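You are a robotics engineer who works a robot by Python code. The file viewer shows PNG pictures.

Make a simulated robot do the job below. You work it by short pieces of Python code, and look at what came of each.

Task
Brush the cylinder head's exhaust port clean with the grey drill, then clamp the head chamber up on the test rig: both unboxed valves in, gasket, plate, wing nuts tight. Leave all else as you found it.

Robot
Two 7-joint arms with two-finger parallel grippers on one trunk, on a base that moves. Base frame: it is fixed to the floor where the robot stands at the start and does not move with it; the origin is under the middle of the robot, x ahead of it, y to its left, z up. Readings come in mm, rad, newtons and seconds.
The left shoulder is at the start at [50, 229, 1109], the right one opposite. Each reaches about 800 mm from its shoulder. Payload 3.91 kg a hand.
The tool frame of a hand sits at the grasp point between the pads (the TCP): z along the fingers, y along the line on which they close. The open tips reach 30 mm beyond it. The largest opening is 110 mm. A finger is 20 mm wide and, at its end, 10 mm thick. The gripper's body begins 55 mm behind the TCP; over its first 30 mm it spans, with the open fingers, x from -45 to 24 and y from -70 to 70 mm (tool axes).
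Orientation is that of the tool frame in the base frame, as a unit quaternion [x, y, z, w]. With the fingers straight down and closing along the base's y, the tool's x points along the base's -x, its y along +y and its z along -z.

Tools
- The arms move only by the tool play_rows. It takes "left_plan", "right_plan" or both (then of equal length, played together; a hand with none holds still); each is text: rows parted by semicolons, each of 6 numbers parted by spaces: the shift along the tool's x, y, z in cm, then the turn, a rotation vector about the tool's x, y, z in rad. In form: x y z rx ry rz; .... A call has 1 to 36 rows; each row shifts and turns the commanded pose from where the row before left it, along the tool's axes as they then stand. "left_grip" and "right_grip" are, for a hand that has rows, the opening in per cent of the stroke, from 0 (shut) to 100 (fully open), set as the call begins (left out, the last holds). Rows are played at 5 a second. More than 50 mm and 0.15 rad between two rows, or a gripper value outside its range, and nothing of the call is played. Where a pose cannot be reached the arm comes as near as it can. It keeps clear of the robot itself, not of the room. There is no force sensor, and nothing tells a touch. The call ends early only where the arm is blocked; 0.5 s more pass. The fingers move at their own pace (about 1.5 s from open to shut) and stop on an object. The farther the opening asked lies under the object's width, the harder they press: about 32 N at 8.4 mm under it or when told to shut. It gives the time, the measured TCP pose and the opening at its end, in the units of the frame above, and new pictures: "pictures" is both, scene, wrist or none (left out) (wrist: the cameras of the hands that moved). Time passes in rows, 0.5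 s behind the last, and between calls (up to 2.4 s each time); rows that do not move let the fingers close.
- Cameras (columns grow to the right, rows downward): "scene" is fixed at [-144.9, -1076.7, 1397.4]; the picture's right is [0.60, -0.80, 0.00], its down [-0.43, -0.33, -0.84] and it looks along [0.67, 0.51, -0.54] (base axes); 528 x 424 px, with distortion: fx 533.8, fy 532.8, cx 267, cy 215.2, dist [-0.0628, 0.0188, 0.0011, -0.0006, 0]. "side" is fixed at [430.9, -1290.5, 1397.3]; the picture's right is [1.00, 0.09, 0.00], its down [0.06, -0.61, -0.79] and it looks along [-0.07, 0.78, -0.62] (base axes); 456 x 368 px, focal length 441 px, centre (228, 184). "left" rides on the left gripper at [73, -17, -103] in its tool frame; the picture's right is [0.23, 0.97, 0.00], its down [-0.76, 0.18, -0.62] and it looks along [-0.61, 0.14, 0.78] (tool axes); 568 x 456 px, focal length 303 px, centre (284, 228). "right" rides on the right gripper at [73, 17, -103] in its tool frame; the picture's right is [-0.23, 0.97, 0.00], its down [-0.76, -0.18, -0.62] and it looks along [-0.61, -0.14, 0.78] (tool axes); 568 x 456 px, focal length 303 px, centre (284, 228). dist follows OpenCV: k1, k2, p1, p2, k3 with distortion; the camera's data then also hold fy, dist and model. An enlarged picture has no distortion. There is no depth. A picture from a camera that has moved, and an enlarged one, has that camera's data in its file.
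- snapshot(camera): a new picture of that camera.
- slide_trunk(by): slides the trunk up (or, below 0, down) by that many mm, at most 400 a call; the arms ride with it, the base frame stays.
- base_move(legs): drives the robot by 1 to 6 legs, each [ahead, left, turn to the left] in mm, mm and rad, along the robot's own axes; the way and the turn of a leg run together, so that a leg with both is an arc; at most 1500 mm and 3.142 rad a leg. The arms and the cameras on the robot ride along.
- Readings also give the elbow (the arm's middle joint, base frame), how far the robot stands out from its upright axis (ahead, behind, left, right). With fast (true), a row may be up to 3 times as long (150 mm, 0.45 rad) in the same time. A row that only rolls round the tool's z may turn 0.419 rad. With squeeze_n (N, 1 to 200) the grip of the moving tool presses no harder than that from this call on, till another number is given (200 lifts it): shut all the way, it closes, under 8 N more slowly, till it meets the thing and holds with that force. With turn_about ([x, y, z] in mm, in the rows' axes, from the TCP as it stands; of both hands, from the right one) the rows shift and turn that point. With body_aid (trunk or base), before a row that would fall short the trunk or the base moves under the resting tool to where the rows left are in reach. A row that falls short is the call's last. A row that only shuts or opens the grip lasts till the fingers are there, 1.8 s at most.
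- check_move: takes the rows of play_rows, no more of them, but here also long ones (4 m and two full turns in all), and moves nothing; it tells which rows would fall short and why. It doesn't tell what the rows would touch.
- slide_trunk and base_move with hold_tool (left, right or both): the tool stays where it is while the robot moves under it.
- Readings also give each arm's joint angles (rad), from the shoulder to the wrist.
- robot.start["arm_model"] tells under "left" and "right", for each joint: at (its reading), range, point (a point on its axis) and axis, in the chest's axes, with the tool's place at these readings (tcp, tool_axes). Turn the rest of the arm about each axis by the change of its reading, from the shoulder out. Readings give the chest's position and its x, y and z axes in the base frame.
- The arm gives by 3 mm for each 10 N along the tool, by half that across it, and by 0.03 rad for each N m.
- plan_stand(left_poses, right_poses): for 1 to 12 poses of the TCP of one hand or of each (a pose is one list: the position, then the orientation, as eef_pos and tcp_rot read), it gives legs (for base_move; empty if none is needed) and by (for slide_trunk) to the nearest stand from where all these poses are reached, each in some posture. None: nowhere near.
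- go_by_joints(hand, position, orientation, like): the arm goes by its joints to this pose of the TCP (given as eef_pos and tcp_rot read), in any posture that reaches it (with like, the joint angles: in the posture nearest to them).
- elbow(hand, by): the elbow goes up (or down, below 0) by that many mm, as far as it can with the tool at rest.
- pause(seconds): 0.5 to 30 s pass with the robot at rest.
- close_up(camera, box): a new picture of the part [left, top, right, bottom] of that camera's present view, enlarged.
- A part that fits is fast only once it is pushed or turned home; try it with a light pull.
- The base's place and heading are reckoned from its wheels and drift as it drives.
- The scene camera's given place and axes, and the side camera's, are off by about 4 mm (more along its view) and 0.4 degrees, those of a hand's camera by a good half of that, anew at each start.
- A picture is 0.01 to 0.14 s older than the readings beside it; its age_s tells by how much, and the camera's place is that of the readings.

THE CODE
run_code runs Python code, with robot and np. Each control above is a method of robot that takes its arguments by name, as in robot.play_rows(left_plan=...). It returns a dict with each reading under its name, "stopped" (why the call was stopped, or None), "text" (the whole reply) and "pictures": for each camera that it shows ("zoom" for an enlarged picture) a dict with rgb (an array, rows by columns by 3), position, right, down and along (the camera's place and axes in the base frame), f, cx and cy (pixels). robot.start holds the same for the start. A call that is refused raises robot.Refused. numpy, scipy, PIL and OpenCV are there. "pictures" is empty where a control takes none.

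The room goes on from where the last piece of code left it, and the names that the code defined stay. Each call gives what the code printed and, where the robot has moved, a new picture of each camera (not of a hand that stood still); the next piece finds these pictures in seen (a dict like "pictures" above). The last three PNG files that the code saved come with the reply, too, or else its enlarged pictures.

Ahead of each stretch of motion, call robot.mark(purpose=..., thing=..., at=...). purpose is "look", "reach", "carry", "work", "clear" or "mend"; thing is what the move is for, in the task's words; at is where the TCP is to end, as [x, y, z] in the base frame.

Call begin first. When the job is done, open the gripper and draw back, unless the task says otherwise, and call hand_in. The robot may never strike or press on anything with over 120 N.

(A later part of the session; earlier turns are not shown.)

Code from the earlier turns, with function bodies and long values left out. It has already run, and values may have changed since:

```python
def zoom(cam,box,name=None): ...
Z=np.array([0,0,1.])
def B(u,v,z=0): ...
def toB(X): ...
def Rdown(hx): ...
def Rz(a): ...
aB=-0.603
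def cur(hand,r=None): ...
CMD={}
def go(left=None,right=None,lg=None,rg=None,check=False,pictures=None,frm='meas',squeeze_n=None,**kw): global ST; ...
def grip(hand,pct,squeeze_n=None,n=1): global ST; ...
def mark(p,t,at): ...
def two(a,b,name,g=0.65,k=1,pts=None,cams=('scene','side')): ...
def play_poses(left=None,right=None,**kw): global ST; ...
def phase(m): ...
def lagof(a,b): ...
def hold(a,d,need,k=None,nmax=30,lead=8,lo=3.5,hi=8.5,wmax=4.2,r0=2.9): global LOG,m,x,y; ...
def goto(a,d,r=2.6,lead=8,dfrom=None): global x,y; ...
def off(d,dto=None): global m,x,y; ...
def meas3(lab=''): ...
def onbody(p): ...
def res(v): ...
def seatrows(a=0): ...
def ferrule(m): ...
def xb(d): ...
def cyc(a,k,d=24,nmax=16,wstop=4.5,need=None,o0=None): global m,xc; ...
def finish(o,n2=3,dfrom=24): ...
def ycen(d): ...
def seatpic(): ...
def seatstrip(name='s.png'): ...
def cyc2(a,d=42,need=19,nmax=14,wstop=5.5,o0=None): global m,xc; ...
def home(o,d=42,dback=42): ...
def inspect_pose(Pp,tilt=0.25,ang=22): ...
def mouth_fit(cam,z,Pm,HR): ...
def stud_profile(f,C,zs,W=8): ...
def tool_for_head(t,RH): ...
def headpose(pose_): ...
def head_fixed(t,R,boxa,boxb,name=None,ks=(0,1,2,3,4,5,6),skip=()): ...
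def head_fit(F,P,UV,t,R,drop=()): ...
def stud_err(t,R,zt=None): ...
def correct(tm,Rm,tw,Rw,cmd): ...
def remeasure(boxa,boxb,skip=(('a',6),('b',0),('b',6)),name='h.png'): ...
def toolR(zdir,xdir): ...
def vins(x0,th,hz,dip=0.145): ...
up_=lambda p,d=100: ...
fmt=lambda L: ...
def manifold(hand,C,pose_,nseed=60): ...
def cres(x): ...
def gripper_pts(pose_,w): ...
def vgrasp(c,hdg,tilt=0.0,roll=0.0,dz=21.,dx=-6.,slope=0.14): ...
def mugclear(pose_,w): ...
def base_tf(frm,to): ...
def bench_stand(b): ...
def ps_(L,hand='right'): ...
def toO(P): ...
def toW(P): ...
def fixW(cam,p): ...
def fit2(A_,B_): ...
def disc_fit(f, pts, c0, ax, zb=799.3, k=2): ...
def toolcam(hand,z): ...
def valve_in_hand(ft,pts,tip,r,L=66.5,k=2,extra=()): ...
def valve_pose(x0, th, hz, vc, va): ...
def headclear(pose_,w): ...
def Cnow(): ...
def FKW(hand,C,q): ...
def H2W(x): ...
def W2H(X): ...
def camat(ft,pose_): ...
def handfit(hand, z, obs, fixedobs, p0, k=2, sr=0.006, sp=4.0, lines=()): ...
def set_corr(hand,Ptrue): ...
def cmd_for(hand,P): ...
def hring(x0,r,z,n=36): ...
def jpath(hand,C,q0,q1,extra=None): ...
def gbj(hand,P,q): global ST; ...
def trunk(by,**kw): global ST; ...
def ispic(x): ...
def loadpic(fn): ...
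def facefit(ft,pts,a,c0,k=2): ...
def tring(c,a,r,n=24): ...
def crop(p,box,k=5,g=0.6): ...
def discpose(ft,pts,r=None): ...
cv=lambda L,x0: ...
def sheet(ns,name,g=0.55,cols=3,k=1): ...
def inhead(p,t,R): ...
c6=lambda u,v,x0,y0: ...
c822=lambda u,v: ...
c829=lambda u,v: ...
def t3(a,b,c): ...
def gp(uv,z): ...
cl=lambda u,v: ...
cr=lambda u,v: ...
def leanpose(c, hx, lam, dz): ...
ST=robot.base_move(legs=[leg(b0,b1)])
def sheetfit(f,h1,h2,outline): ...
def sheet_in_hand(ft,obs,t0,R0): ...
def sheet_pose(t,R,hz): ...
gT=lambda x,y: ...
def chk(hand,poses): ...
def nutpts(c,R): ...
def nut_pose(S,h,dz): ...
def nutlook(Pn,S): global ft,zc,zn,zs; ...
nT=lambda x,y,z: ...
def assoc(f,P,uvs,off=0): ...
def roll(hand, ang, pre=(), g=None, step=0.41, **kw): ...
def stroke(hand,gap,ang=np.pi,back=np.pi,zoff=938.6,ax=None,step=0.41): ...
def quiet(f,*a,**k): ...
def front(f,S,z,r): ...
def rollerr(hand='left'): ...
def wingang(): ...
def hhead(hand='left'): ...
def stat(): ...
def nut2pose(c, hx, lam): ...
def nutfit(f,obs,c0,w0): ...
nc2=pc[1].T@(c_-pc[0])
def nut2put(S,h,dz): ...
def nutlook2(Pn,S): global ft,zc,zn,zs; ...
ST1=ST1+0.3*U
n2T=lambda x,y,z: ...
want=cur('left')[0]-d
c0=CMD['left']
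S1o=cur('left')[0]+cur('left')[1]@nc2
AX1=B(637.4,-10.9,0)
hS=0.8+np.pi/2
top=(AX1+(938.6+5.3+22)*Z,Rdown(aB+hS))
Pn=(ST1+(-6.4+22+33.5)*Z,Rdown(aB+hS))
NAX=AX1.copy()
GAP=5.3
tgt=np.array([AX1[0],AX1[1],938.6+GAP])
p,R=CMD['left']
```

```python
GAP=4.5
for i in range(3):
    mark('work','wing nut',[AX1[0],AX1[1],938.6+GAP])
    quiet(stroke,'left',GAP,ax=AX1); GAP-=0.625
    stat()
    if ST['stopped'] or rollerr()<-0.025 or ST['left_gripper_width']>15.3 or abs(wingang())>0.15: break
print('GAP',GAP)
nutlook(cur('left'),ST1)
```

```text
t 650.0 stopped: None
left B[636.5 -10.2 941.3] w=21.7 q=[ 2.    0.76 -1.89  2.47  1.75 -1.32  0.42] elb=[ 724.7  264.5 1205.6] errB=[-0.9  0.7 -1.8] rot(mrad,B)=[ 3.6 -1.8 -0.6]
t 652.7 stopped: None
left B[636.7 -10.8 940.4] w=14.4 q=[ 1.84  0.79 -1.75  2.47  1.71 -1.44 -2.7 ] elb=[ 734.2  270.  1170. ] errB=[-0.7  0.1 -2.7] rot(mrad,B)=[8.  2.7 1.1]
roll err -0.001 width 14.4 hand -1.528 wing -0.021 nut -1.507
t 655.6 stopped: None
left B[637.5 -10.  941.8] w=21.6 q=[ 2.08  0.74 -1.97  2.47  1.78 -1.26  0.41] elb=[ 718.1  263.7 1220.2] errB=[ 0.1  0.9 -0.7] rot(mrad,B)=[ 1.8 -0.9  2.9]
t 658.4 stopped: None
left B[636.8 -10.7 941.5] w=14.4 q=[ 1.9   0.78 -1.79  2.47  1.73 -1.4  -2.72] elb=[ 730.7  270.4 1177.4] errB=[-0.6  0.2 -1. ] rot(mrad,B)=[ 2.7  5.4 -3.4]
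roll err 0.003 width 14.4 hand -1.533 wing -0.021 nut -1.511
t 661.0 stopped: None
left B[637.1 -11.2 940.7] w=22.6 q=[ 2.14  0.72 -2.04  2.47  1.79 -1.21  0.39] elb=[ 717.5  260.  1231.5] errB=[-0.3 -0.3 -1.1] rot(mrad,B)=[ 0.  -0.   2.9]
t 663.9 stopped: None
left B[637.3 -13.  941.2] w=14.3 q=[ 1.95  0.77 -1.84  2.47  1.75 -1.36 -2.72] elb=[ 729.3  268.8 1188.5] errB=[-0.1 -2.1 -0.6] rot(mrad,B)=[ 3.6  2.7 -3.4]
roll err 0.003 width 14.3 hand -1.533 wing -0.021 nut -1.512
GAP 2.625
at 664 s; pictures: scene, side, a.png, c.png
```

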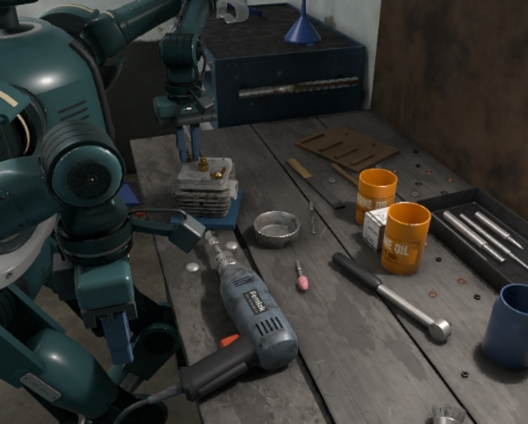

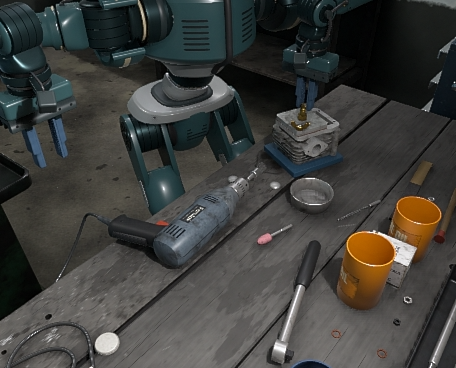

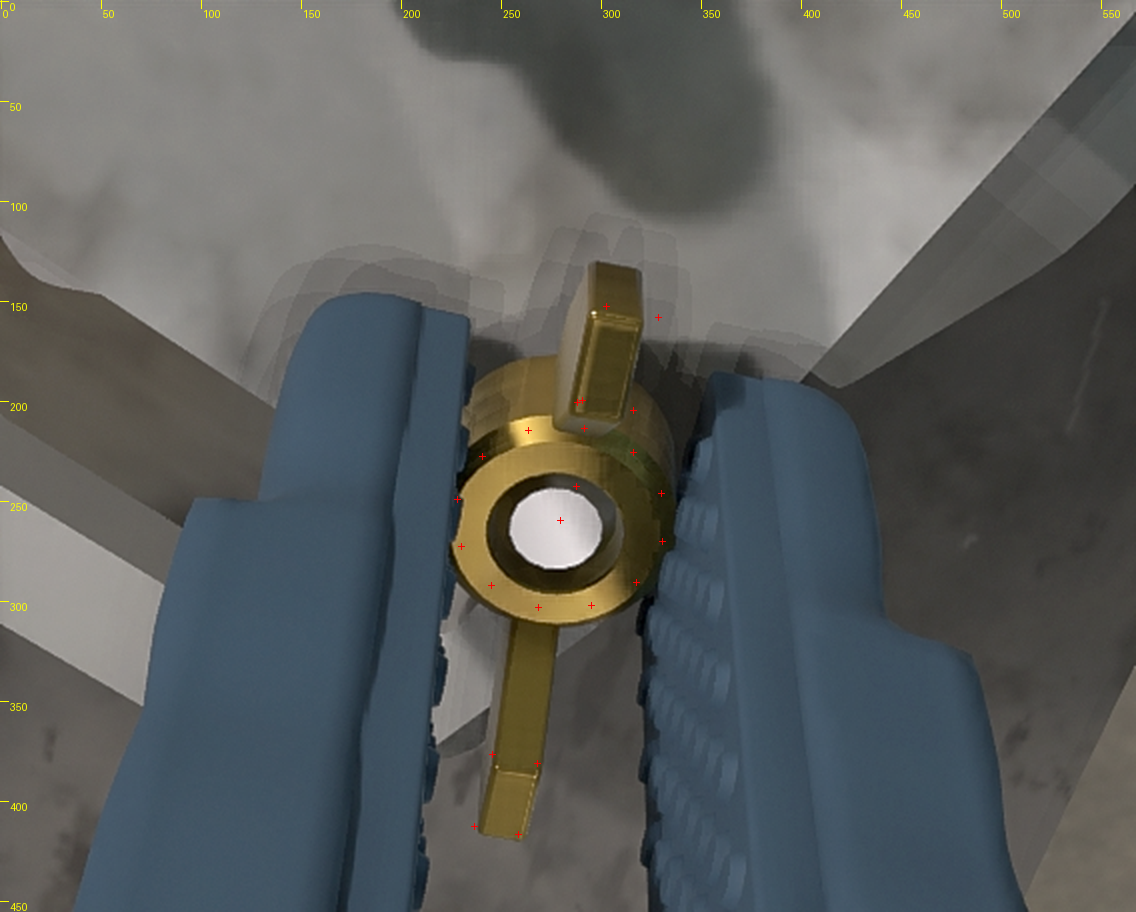

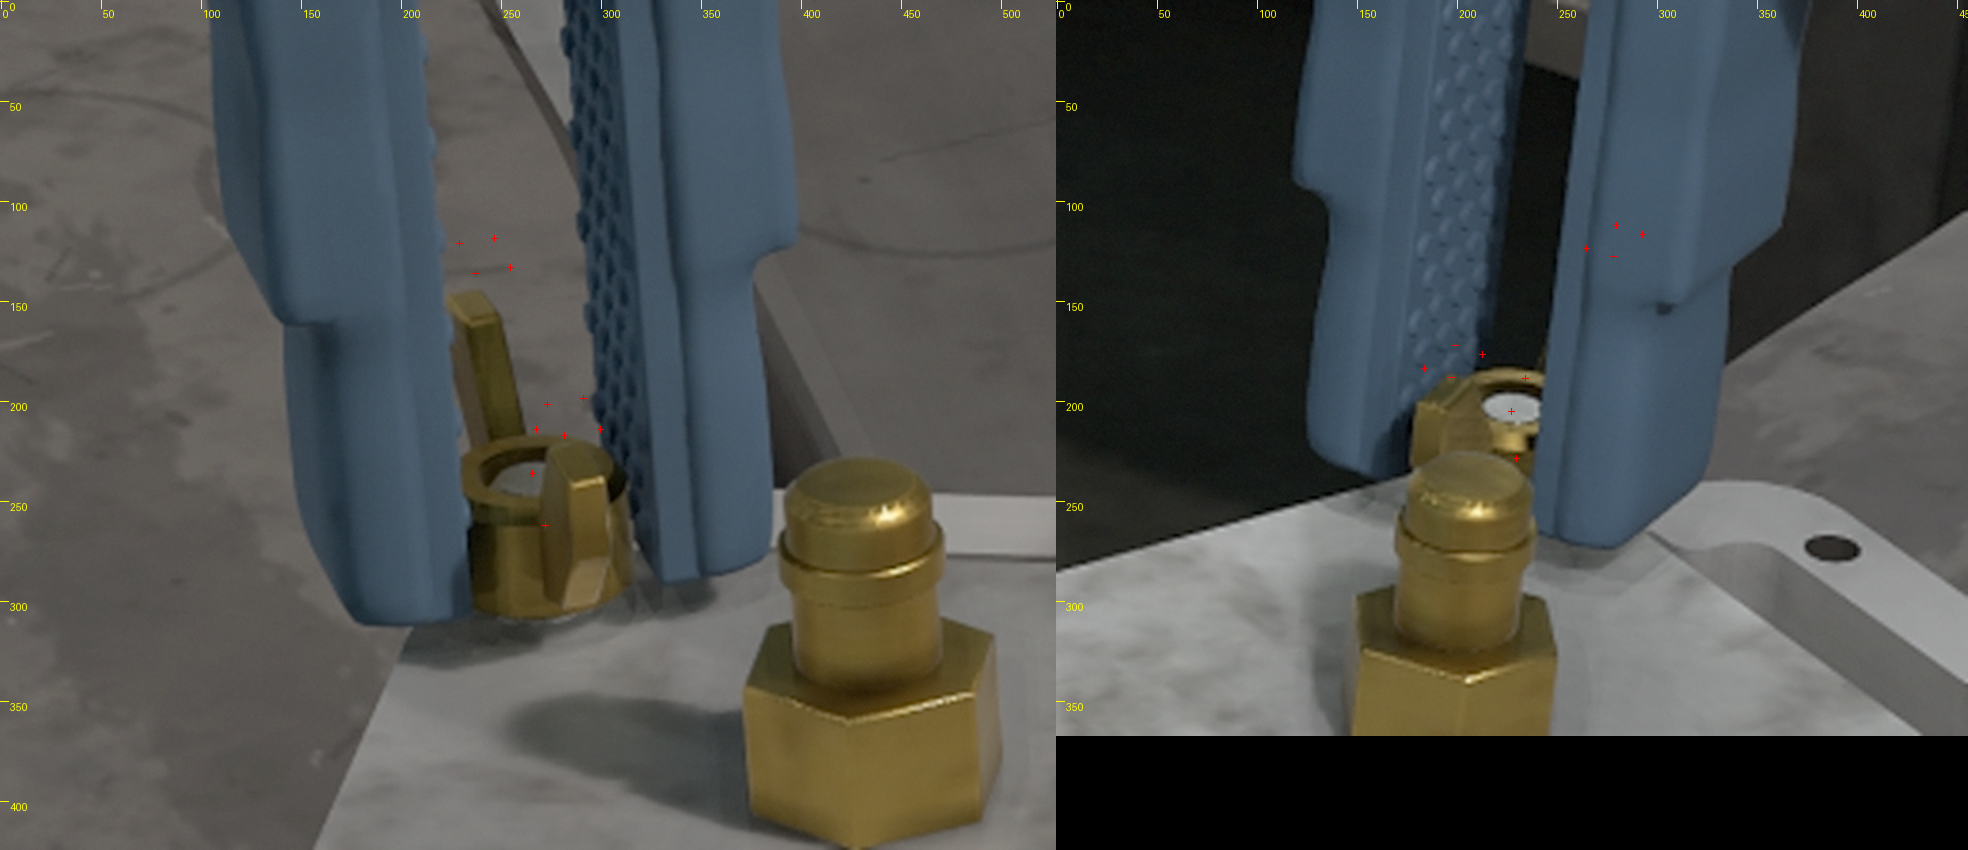

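```python
for i in range(3):
    mark('work','wing nut',[AX1[0],AX1[1],938.6+GAP])
    quiet(stroke,'left',GAP,ax=AX1); GAP-=0.625
    stat()
    if ST['stopped'] or rollerr()<-0.025 or ST['left_gripper_width']>15.3 or abs(wingang())>0.15: break
print('GAP',GAP)
nutlook(cur('left'),ST1)
```

```text
t 666.5 stopped: None
left B[637.  -11.1 939.6] w=22.2 q=[ 2.21  0.69 -2.11  2.47  1.81 -1.15  0.38] elb=[ 707.4  253.  1248.9] errB=[-0.4 -0.2 -1.6] rot(mrad,B)=[ 1.8 -0.9  2.9]
t 669.3 stopped: None
left B[636.9 -10.3 939.3] w=14.1 q=[ 2.    0.76 -1.9   2.47  1.76 -1.32 -2.72] elb=[ 726.2  266.8 1201.5] errB=[-0.5  0.6 -1.9] rot(mrad,B)=[8.1 2.7 3.8]
roll err -0.004 width 14.1 hand -1.525 wing -0.032 nut -1.493
t 672.0 stopped: None
left B[636.7 -10.8 939.3] w=21.7 q=[ 2.28  0.65 -2.18  2.47  1.85 -1.08  0.36] elb=[ 700.5  247.  1265.5] errB=[-0.7  0.1 -1.3] rot(mrad,B)=[2.7 0.9 1.1]
t 674.9 stopped: None
left B[635.   -9.3 938.9] w=14.3 q=[ 2.06  0.75 -1.95  2.47  1.77 -1.28 -2.73] elb=[ 722.3  262.4 1214.2] errB=[-2.4  1.6 -1.7] rot(mrad,B)=[3.6 2.7 5.6]
roll err -0.006 width 14.3 hand -1.524 wing -0.033 nut -1.491
t 677.6 stopped: None
left B[637.9 -11.7 939.1] w=22.3 q=[ 2.35  0.6  -2.25  2.47  1.88 -1.    0.34] elb=[ 694.3  242.3 1283.3] errB=[ 0.5 -0.8 -0.9] rot(mrad,B)=[3.6 2.7 8.3]
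t 680.4 stopped: None
left B[637.2  -9.7 937.7] w=14.8 q=[ 2.09  0.73 -2.    2.48  1.77 -1.24 -2.73] elb=[ 719.1  262.8 1220.2] errB=[-0.2  1.2 -2.3] rot(mrad,B)=[3.6 2.7 8.3]
roll err -0.008 width 14.8 hand -1.521 wing -0.054 nut -1.467
GAP 0.75
at 680 s; pictures: scene, side, a.png, c.png
```

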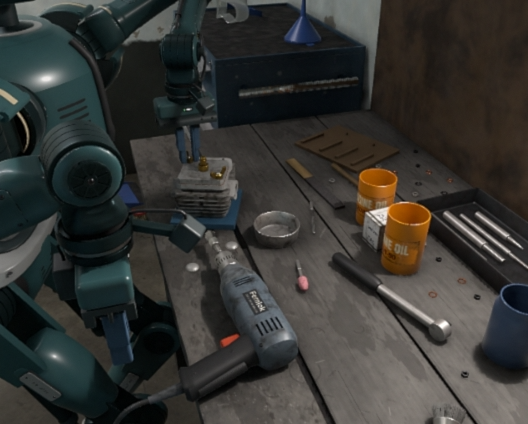

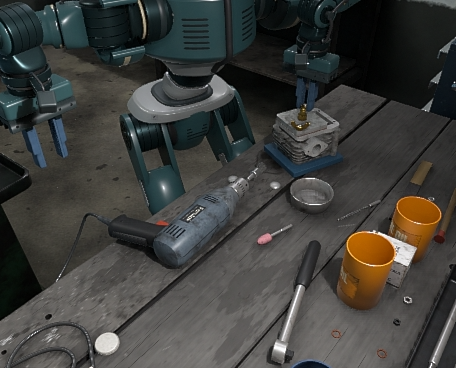

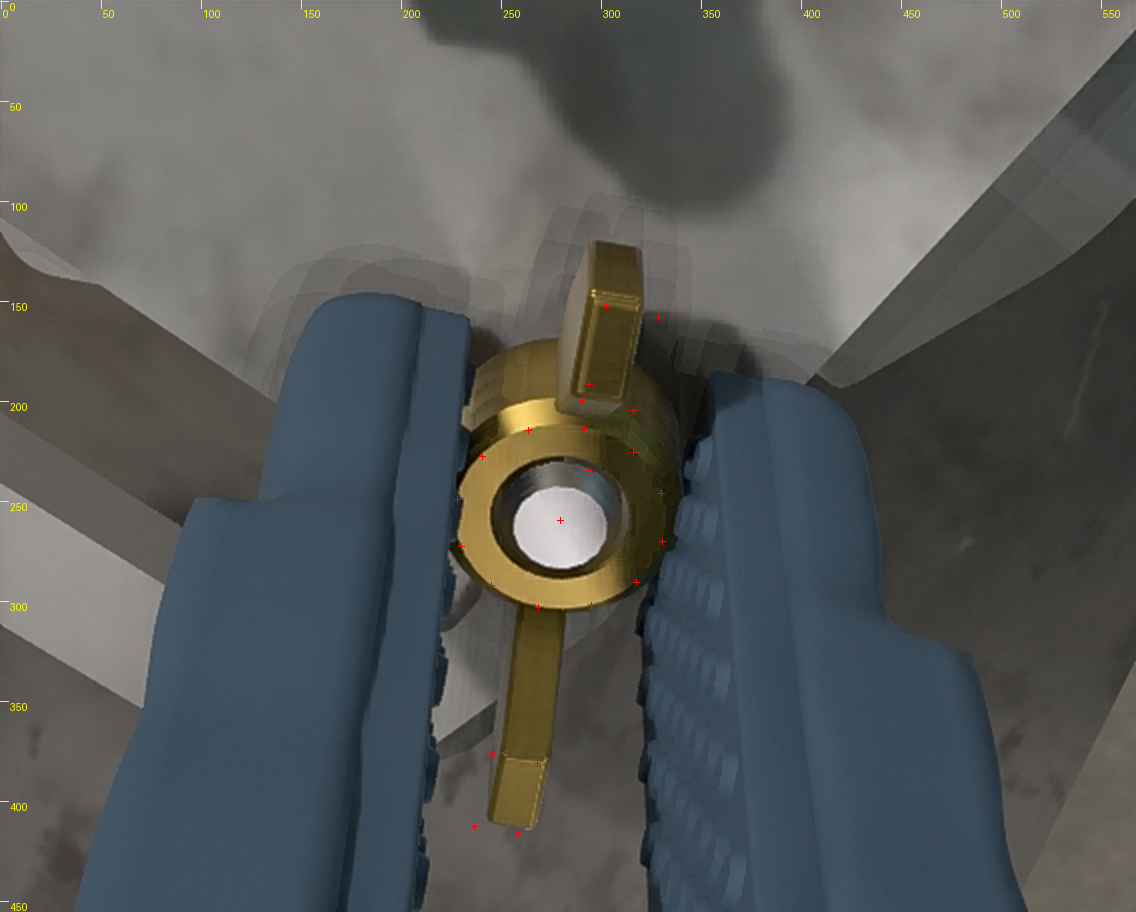

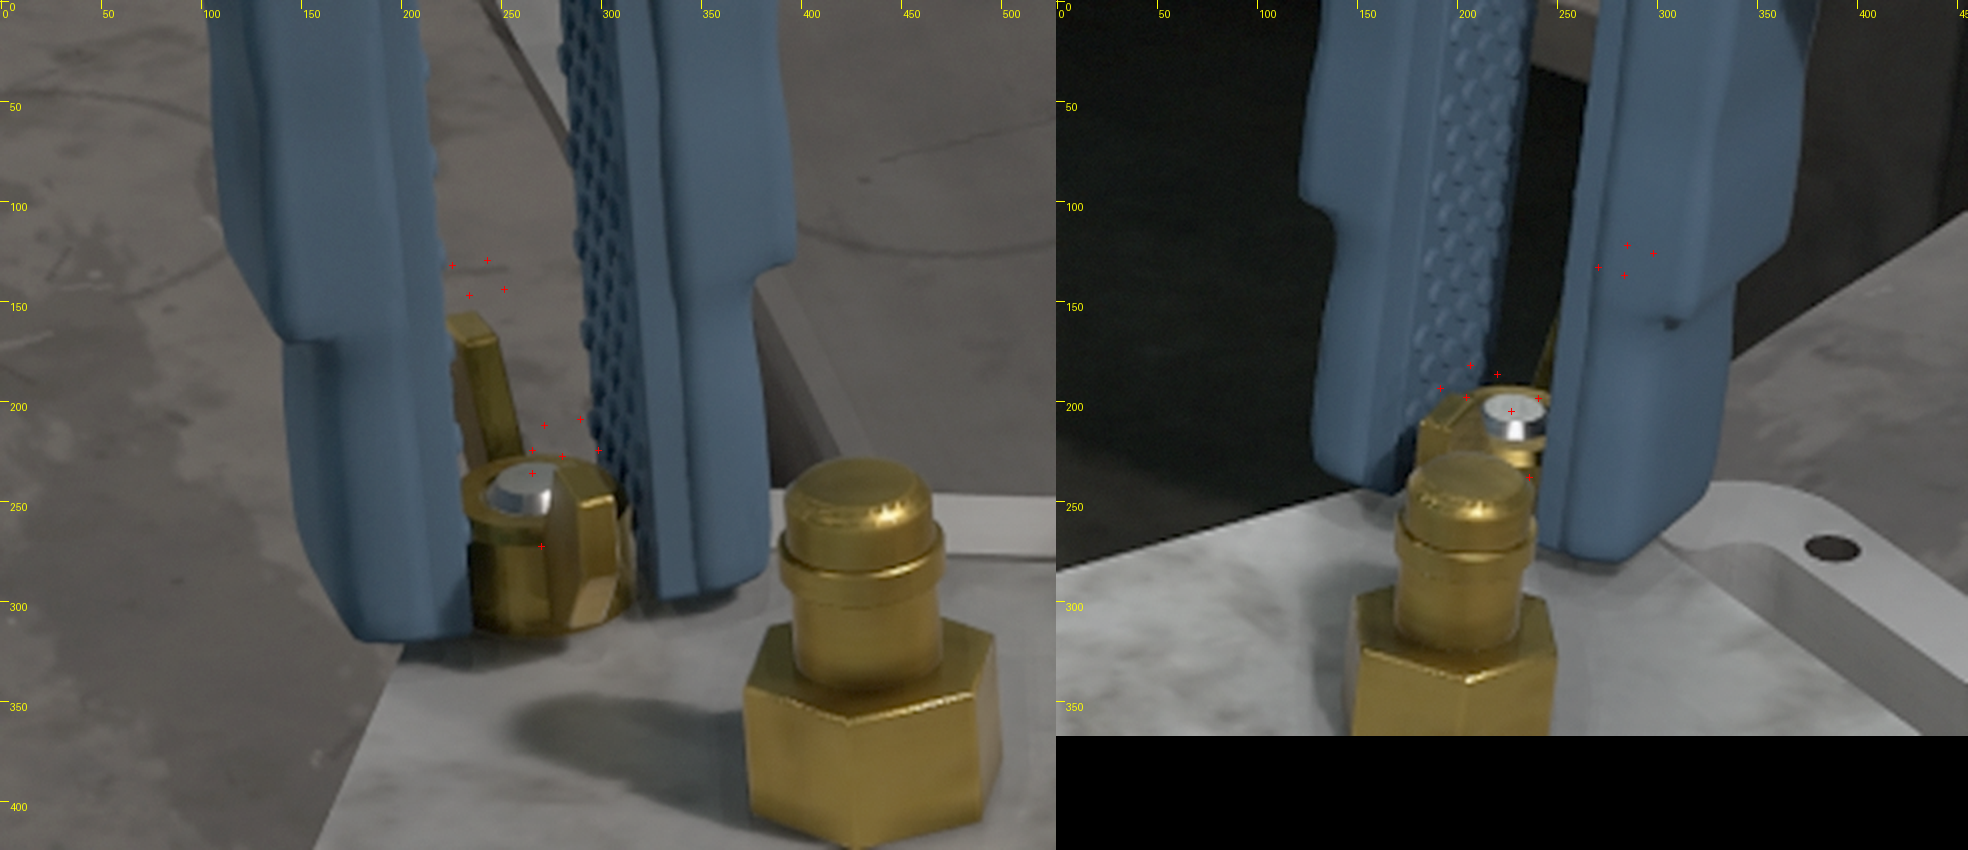

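```python
mark('work','wing nut',[AX1[0],AX1[1],938.6+GAP])
quiet(stroke,'left',GAP,ax=AX1,back=np.pi+0.05,ang=np.pi+0.05); GAP-=0.625
stat()
nutlook(cur('left'),ST1)
```

```text
t 683.1 stopped: None
left B[637.5 -11.2 937.9] w=22.3 q=[ 2.34  0.61 -2.24  2.47  1.87 -1.01  0.4 ] elb=[ 691.7  239.8 1283.2] errB=[ 0.1 -0.3 -1.5] rot(mrad,B)=[ 1.  -2.7  6.7]
t 686.1 stopped: None
left B[636.  -10.8 937.4] w=14.8 q=[ 2.09  0.73 -1.99  2.47  1.78 -1.24 -2.74] elb=[ 720.8  262.2 1222.1] errB=[-1.4  0.1 -2. ] rot(mrad,B)=[ 3.6 11.6  8.3]
roll err -0.008 width 14.8 hand -1.521 wing -0.483 nut -1.038
at 686 s; pictures: scene, side, a.png, c.png
```

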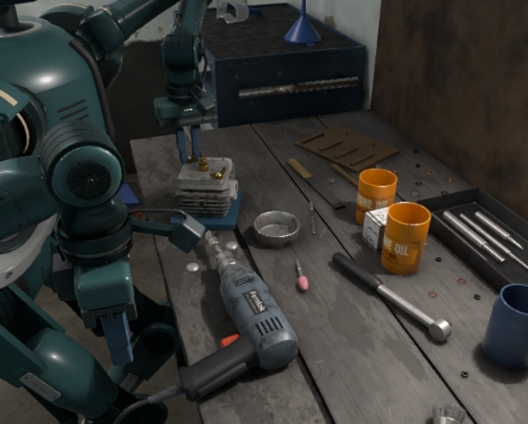

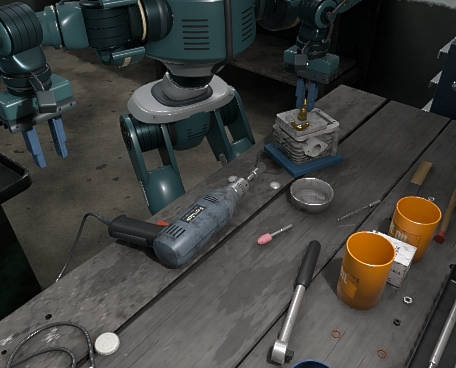

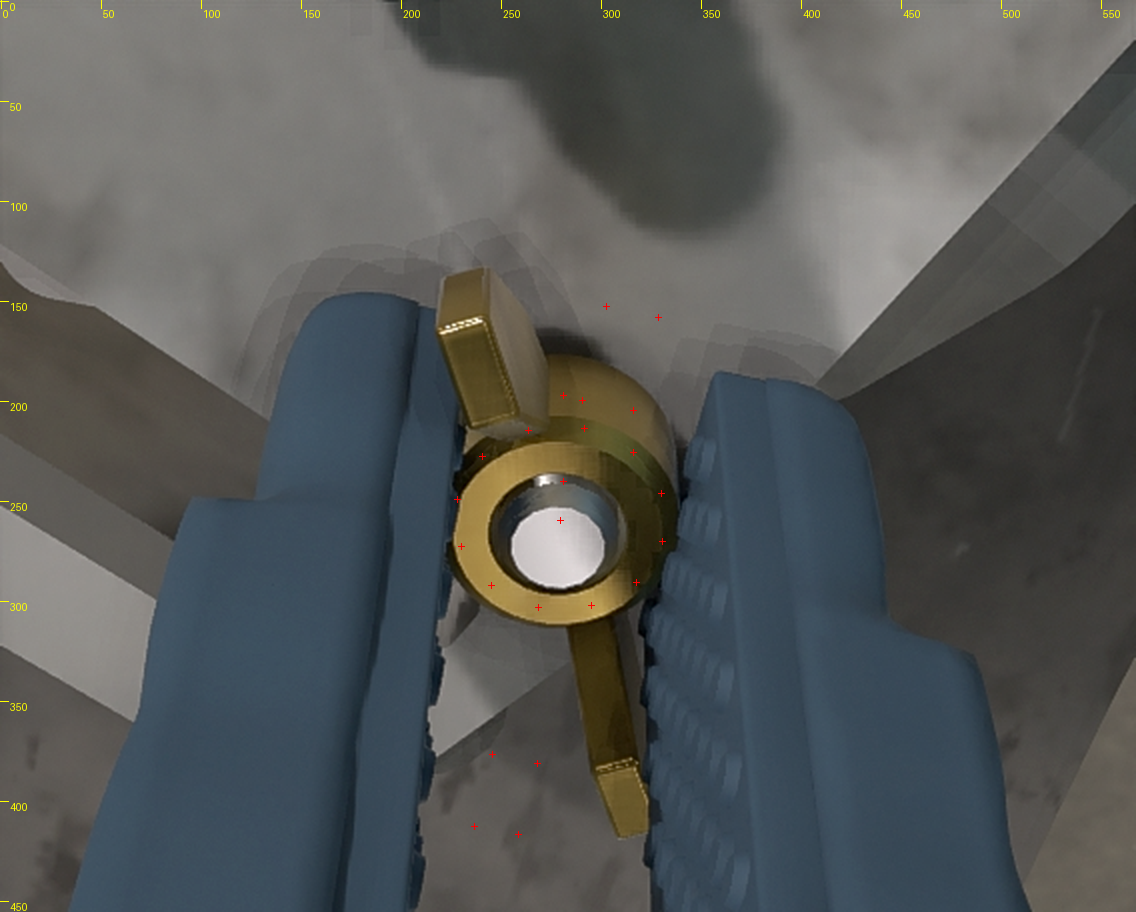

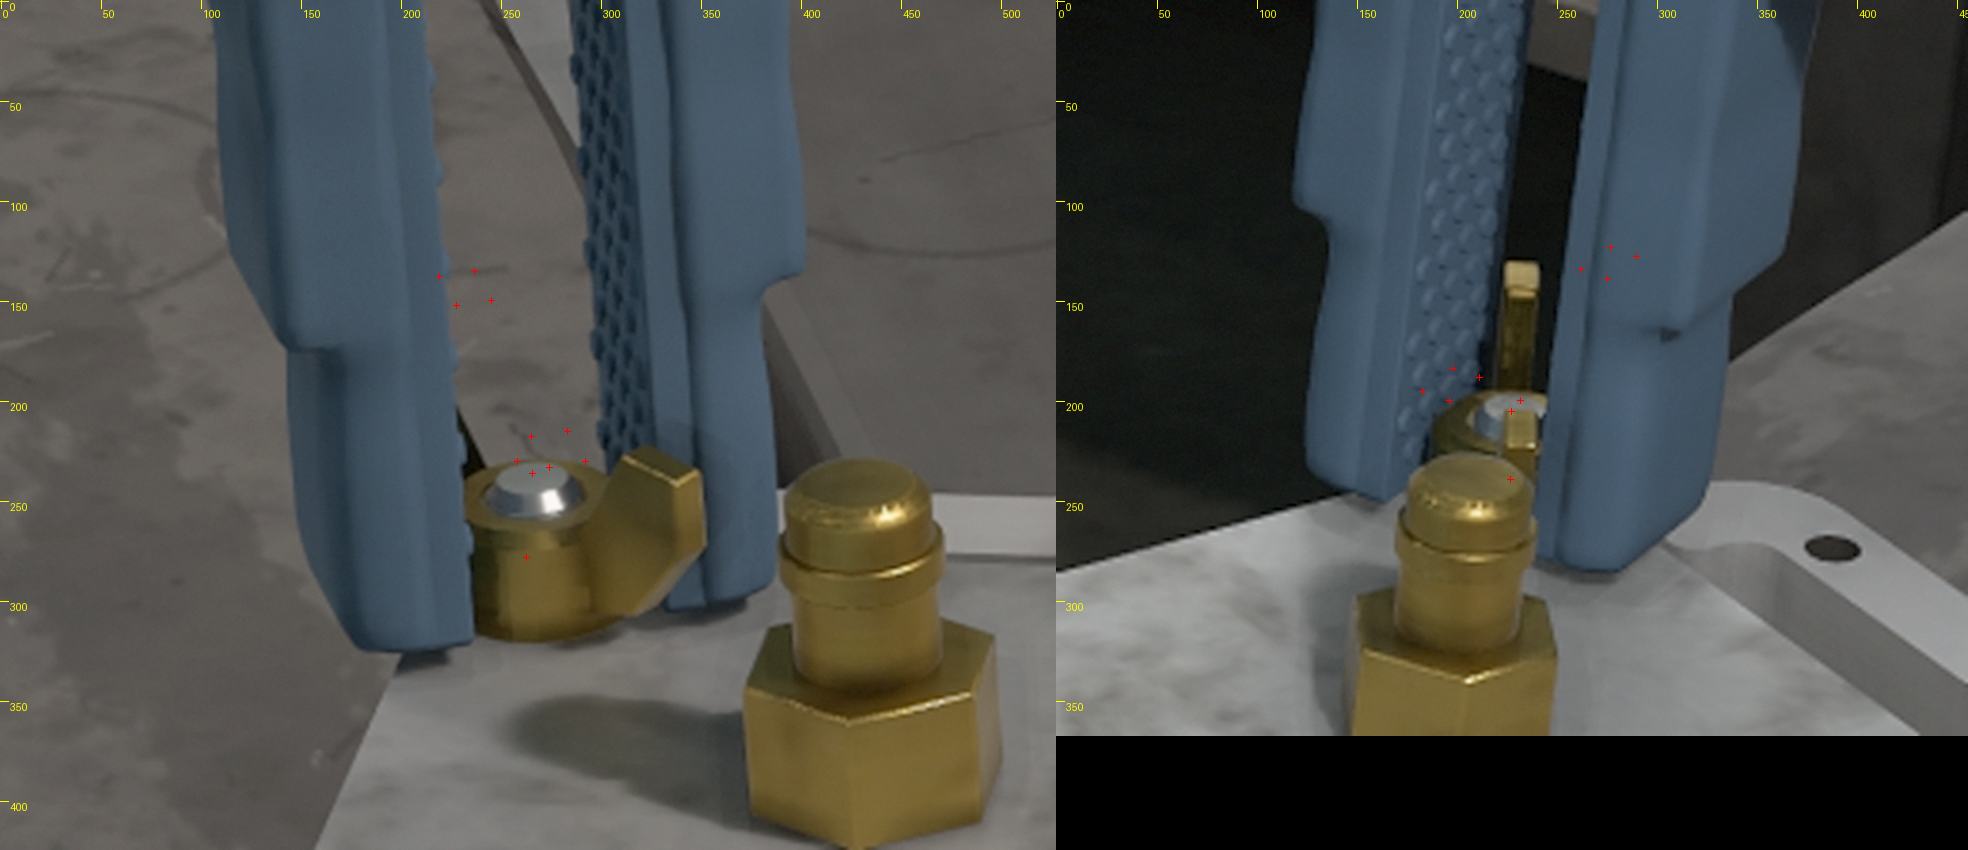

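```python
GAP=0.6
mark('work','wing nut',[AX1[0],AX1[1],938.6+GAP])
quiet(stroke,'left',GAP,ax=AX1,back=np.pi+0.48,ang=1.3,step=0.3)
stat()
for i in range(6):
    if ST['stopped'] or rollerr()<-0.03 or ST['left_gripper_width']>15.6 or ST['left_joint_pos'][6]<-2.4 if 'left_joint_pos' in ST else (ST['stopped'] or rollerr()<-0.03 or ST['left_gripper_width']>15.6): break
    quiet(roll,'left',0.35,step=0.16); stat()
nutlook(cur('left'),ST1)
```

```text
t 689.1 stopped: None
left B[638.6 -11.  938. ] w=21.8 q=[ 2.34  0.61 -2.25  2.47  1.87 -1.01  0.83] elb=[ 695.3  238.6 1283.1] errB=[ 1.2 -0.1 -1.2] rot(mrad,B)=[ 3.9 -0.9  7.9]
t 690.9 stopped: None
left B[635.2 -10.5 938.6] w=15.2 q=[ 2.22  0.68 -2.12  2.47  1.83 -1.13 -0.43] elb=[ 710.   252.6 1252.2] errB=[-2.2  0.4 -0.6] rot(mrad,B)=[ 2.5 12.6 21.1]
roll err -0.021 width 15.2 hand 0.814 wing -0.524 nut 1.338
t 691.9 stopped: None
left B[635.  -10.4 938.6] w=15.2 q=[ 2.18  0.69 -2.09  2.47  1.81 -1.16 -0.77] elb=[ 713.5  260.  1242.6] errB=[-2.4  0.5 -0.6] rot(mrad,B)=[ 5.7 10.2 22.6]
roll err -0.023 width 15.2 hand 0.465 wing -0.535 nut 1.000
t 692.9 stopped: None
left B[634.9 -10.1 938.5] w=15.3 q=[ 2.16  0.7  -2.06  2.47  1.8  -1.19 -1.11] elb=[ 715.   258.1 1240.2] errB=[-2.5  0.8 -0.7] rot(mrad,B)=[ 5.5  8.4 24. ]
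roll err -0.024 width 15.3 hand 0.116 wing -0.535 nut 0.651
t 693.8 stopped: None
left B[636.6 -11.2 938.3] w=15.1 q=[ 2.14  0.71 -2.04  2.47  1.8  -1.21 -1.45] elb=[ 718.2  257.8 1230.2] errB=[-0.8 -0.3 -0.9] rot(mrad,B)=[ 7.2  5.3 21.9]
roll err -0.022 width 15.1 hand -0.236 wing -0.535 nut 0.299
t 694.8 stopped: None
left B[640.1 -10.2 938.2] w=21.6 q=[ 2.12  0.73 -2.02  2.47  1.79 -1.23 -1.77] elb=[ 717.2  262.7 1224.5] errB=[ 2.7  0.7 -1. ] rot(mrad,B)=[ 2.   6.  67.3]
roll err -0.067 width 21.6 hand -0.540 wing -0.745 nut 0.205
at 695 s; pictures: scene, left, side, a.png, c.png
```

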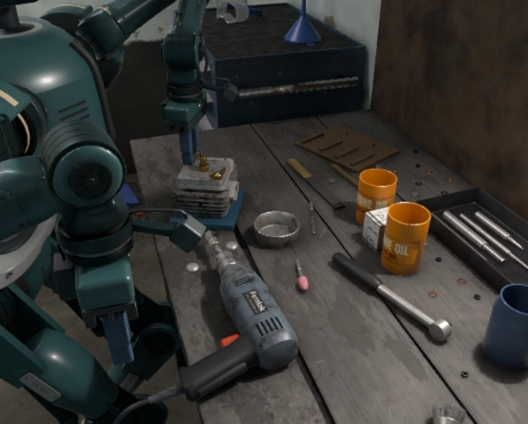

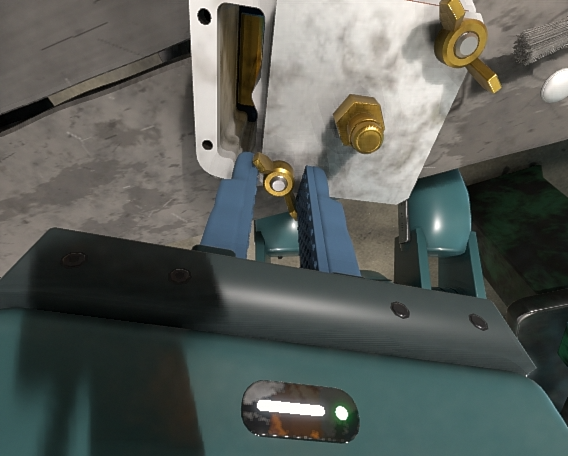

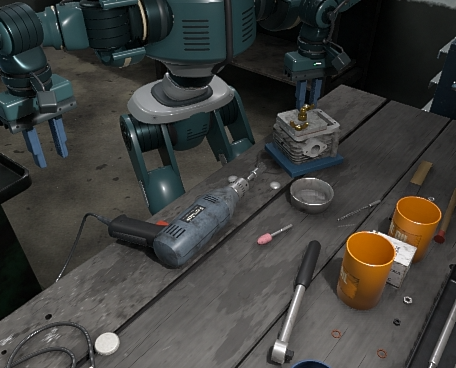

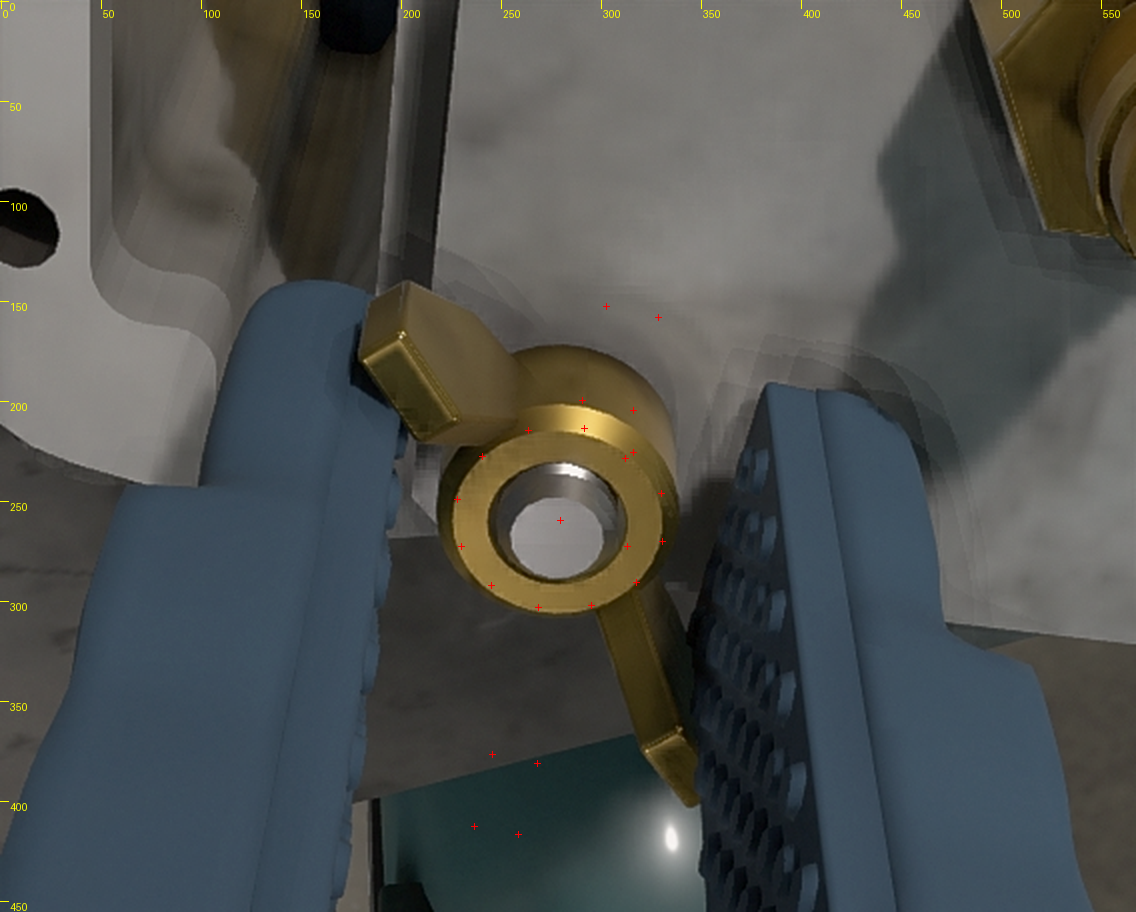

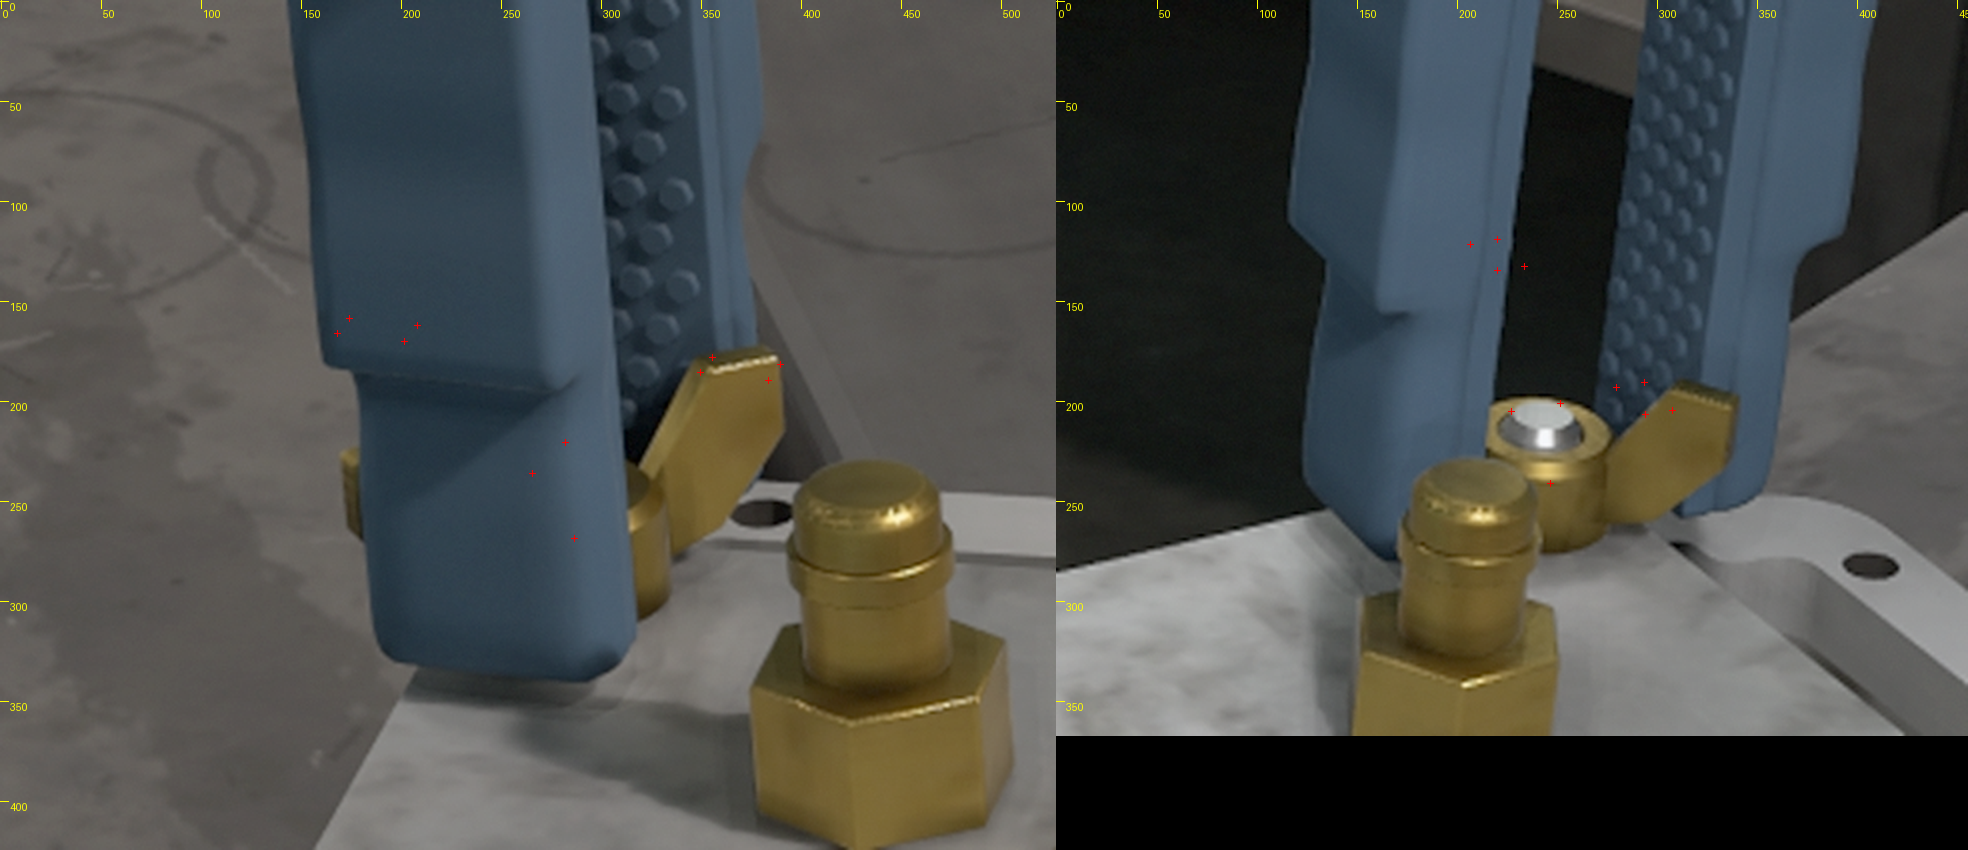

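```python
zb_c=zoom('scene',[165,140,245,204]); zb_s=zoom('side',[268,90,338,147])
p,R=CMD['left']
R1=R@Rz(-0.2);R2=R@Rz(-0.45)
mark('clear','wing nut',p+55*Z)
quiet(play_poses,left=[(p,R1),(p+1*Z,R2),(p+8*Z,R2),(p+30*Z,R2),(p+55*Z,R2)],left_grip=22)
za_c=zoom('scene',[165,140,245,204]); za_s=zoom('side',[268,90,338,147])
two(zb_c,zb_s,'b.png',k=2); two(za_c,za_s,'c.png',k=2)
```

```text
t 696.1 stopped: None
left B[636.4  -9.3 995.1] w=24.5 q=[ 2.27  0.76 -1.93  2.44  2.01 -1.3  -1.46] elb=[ 698.1  275.5 1254.6] errB=[-1.   1.6  0.9] rot(mrad,B)=[1.5 2.4 4.4]
at 696 s; pictures: scene, left, side, b.png, c.png
```

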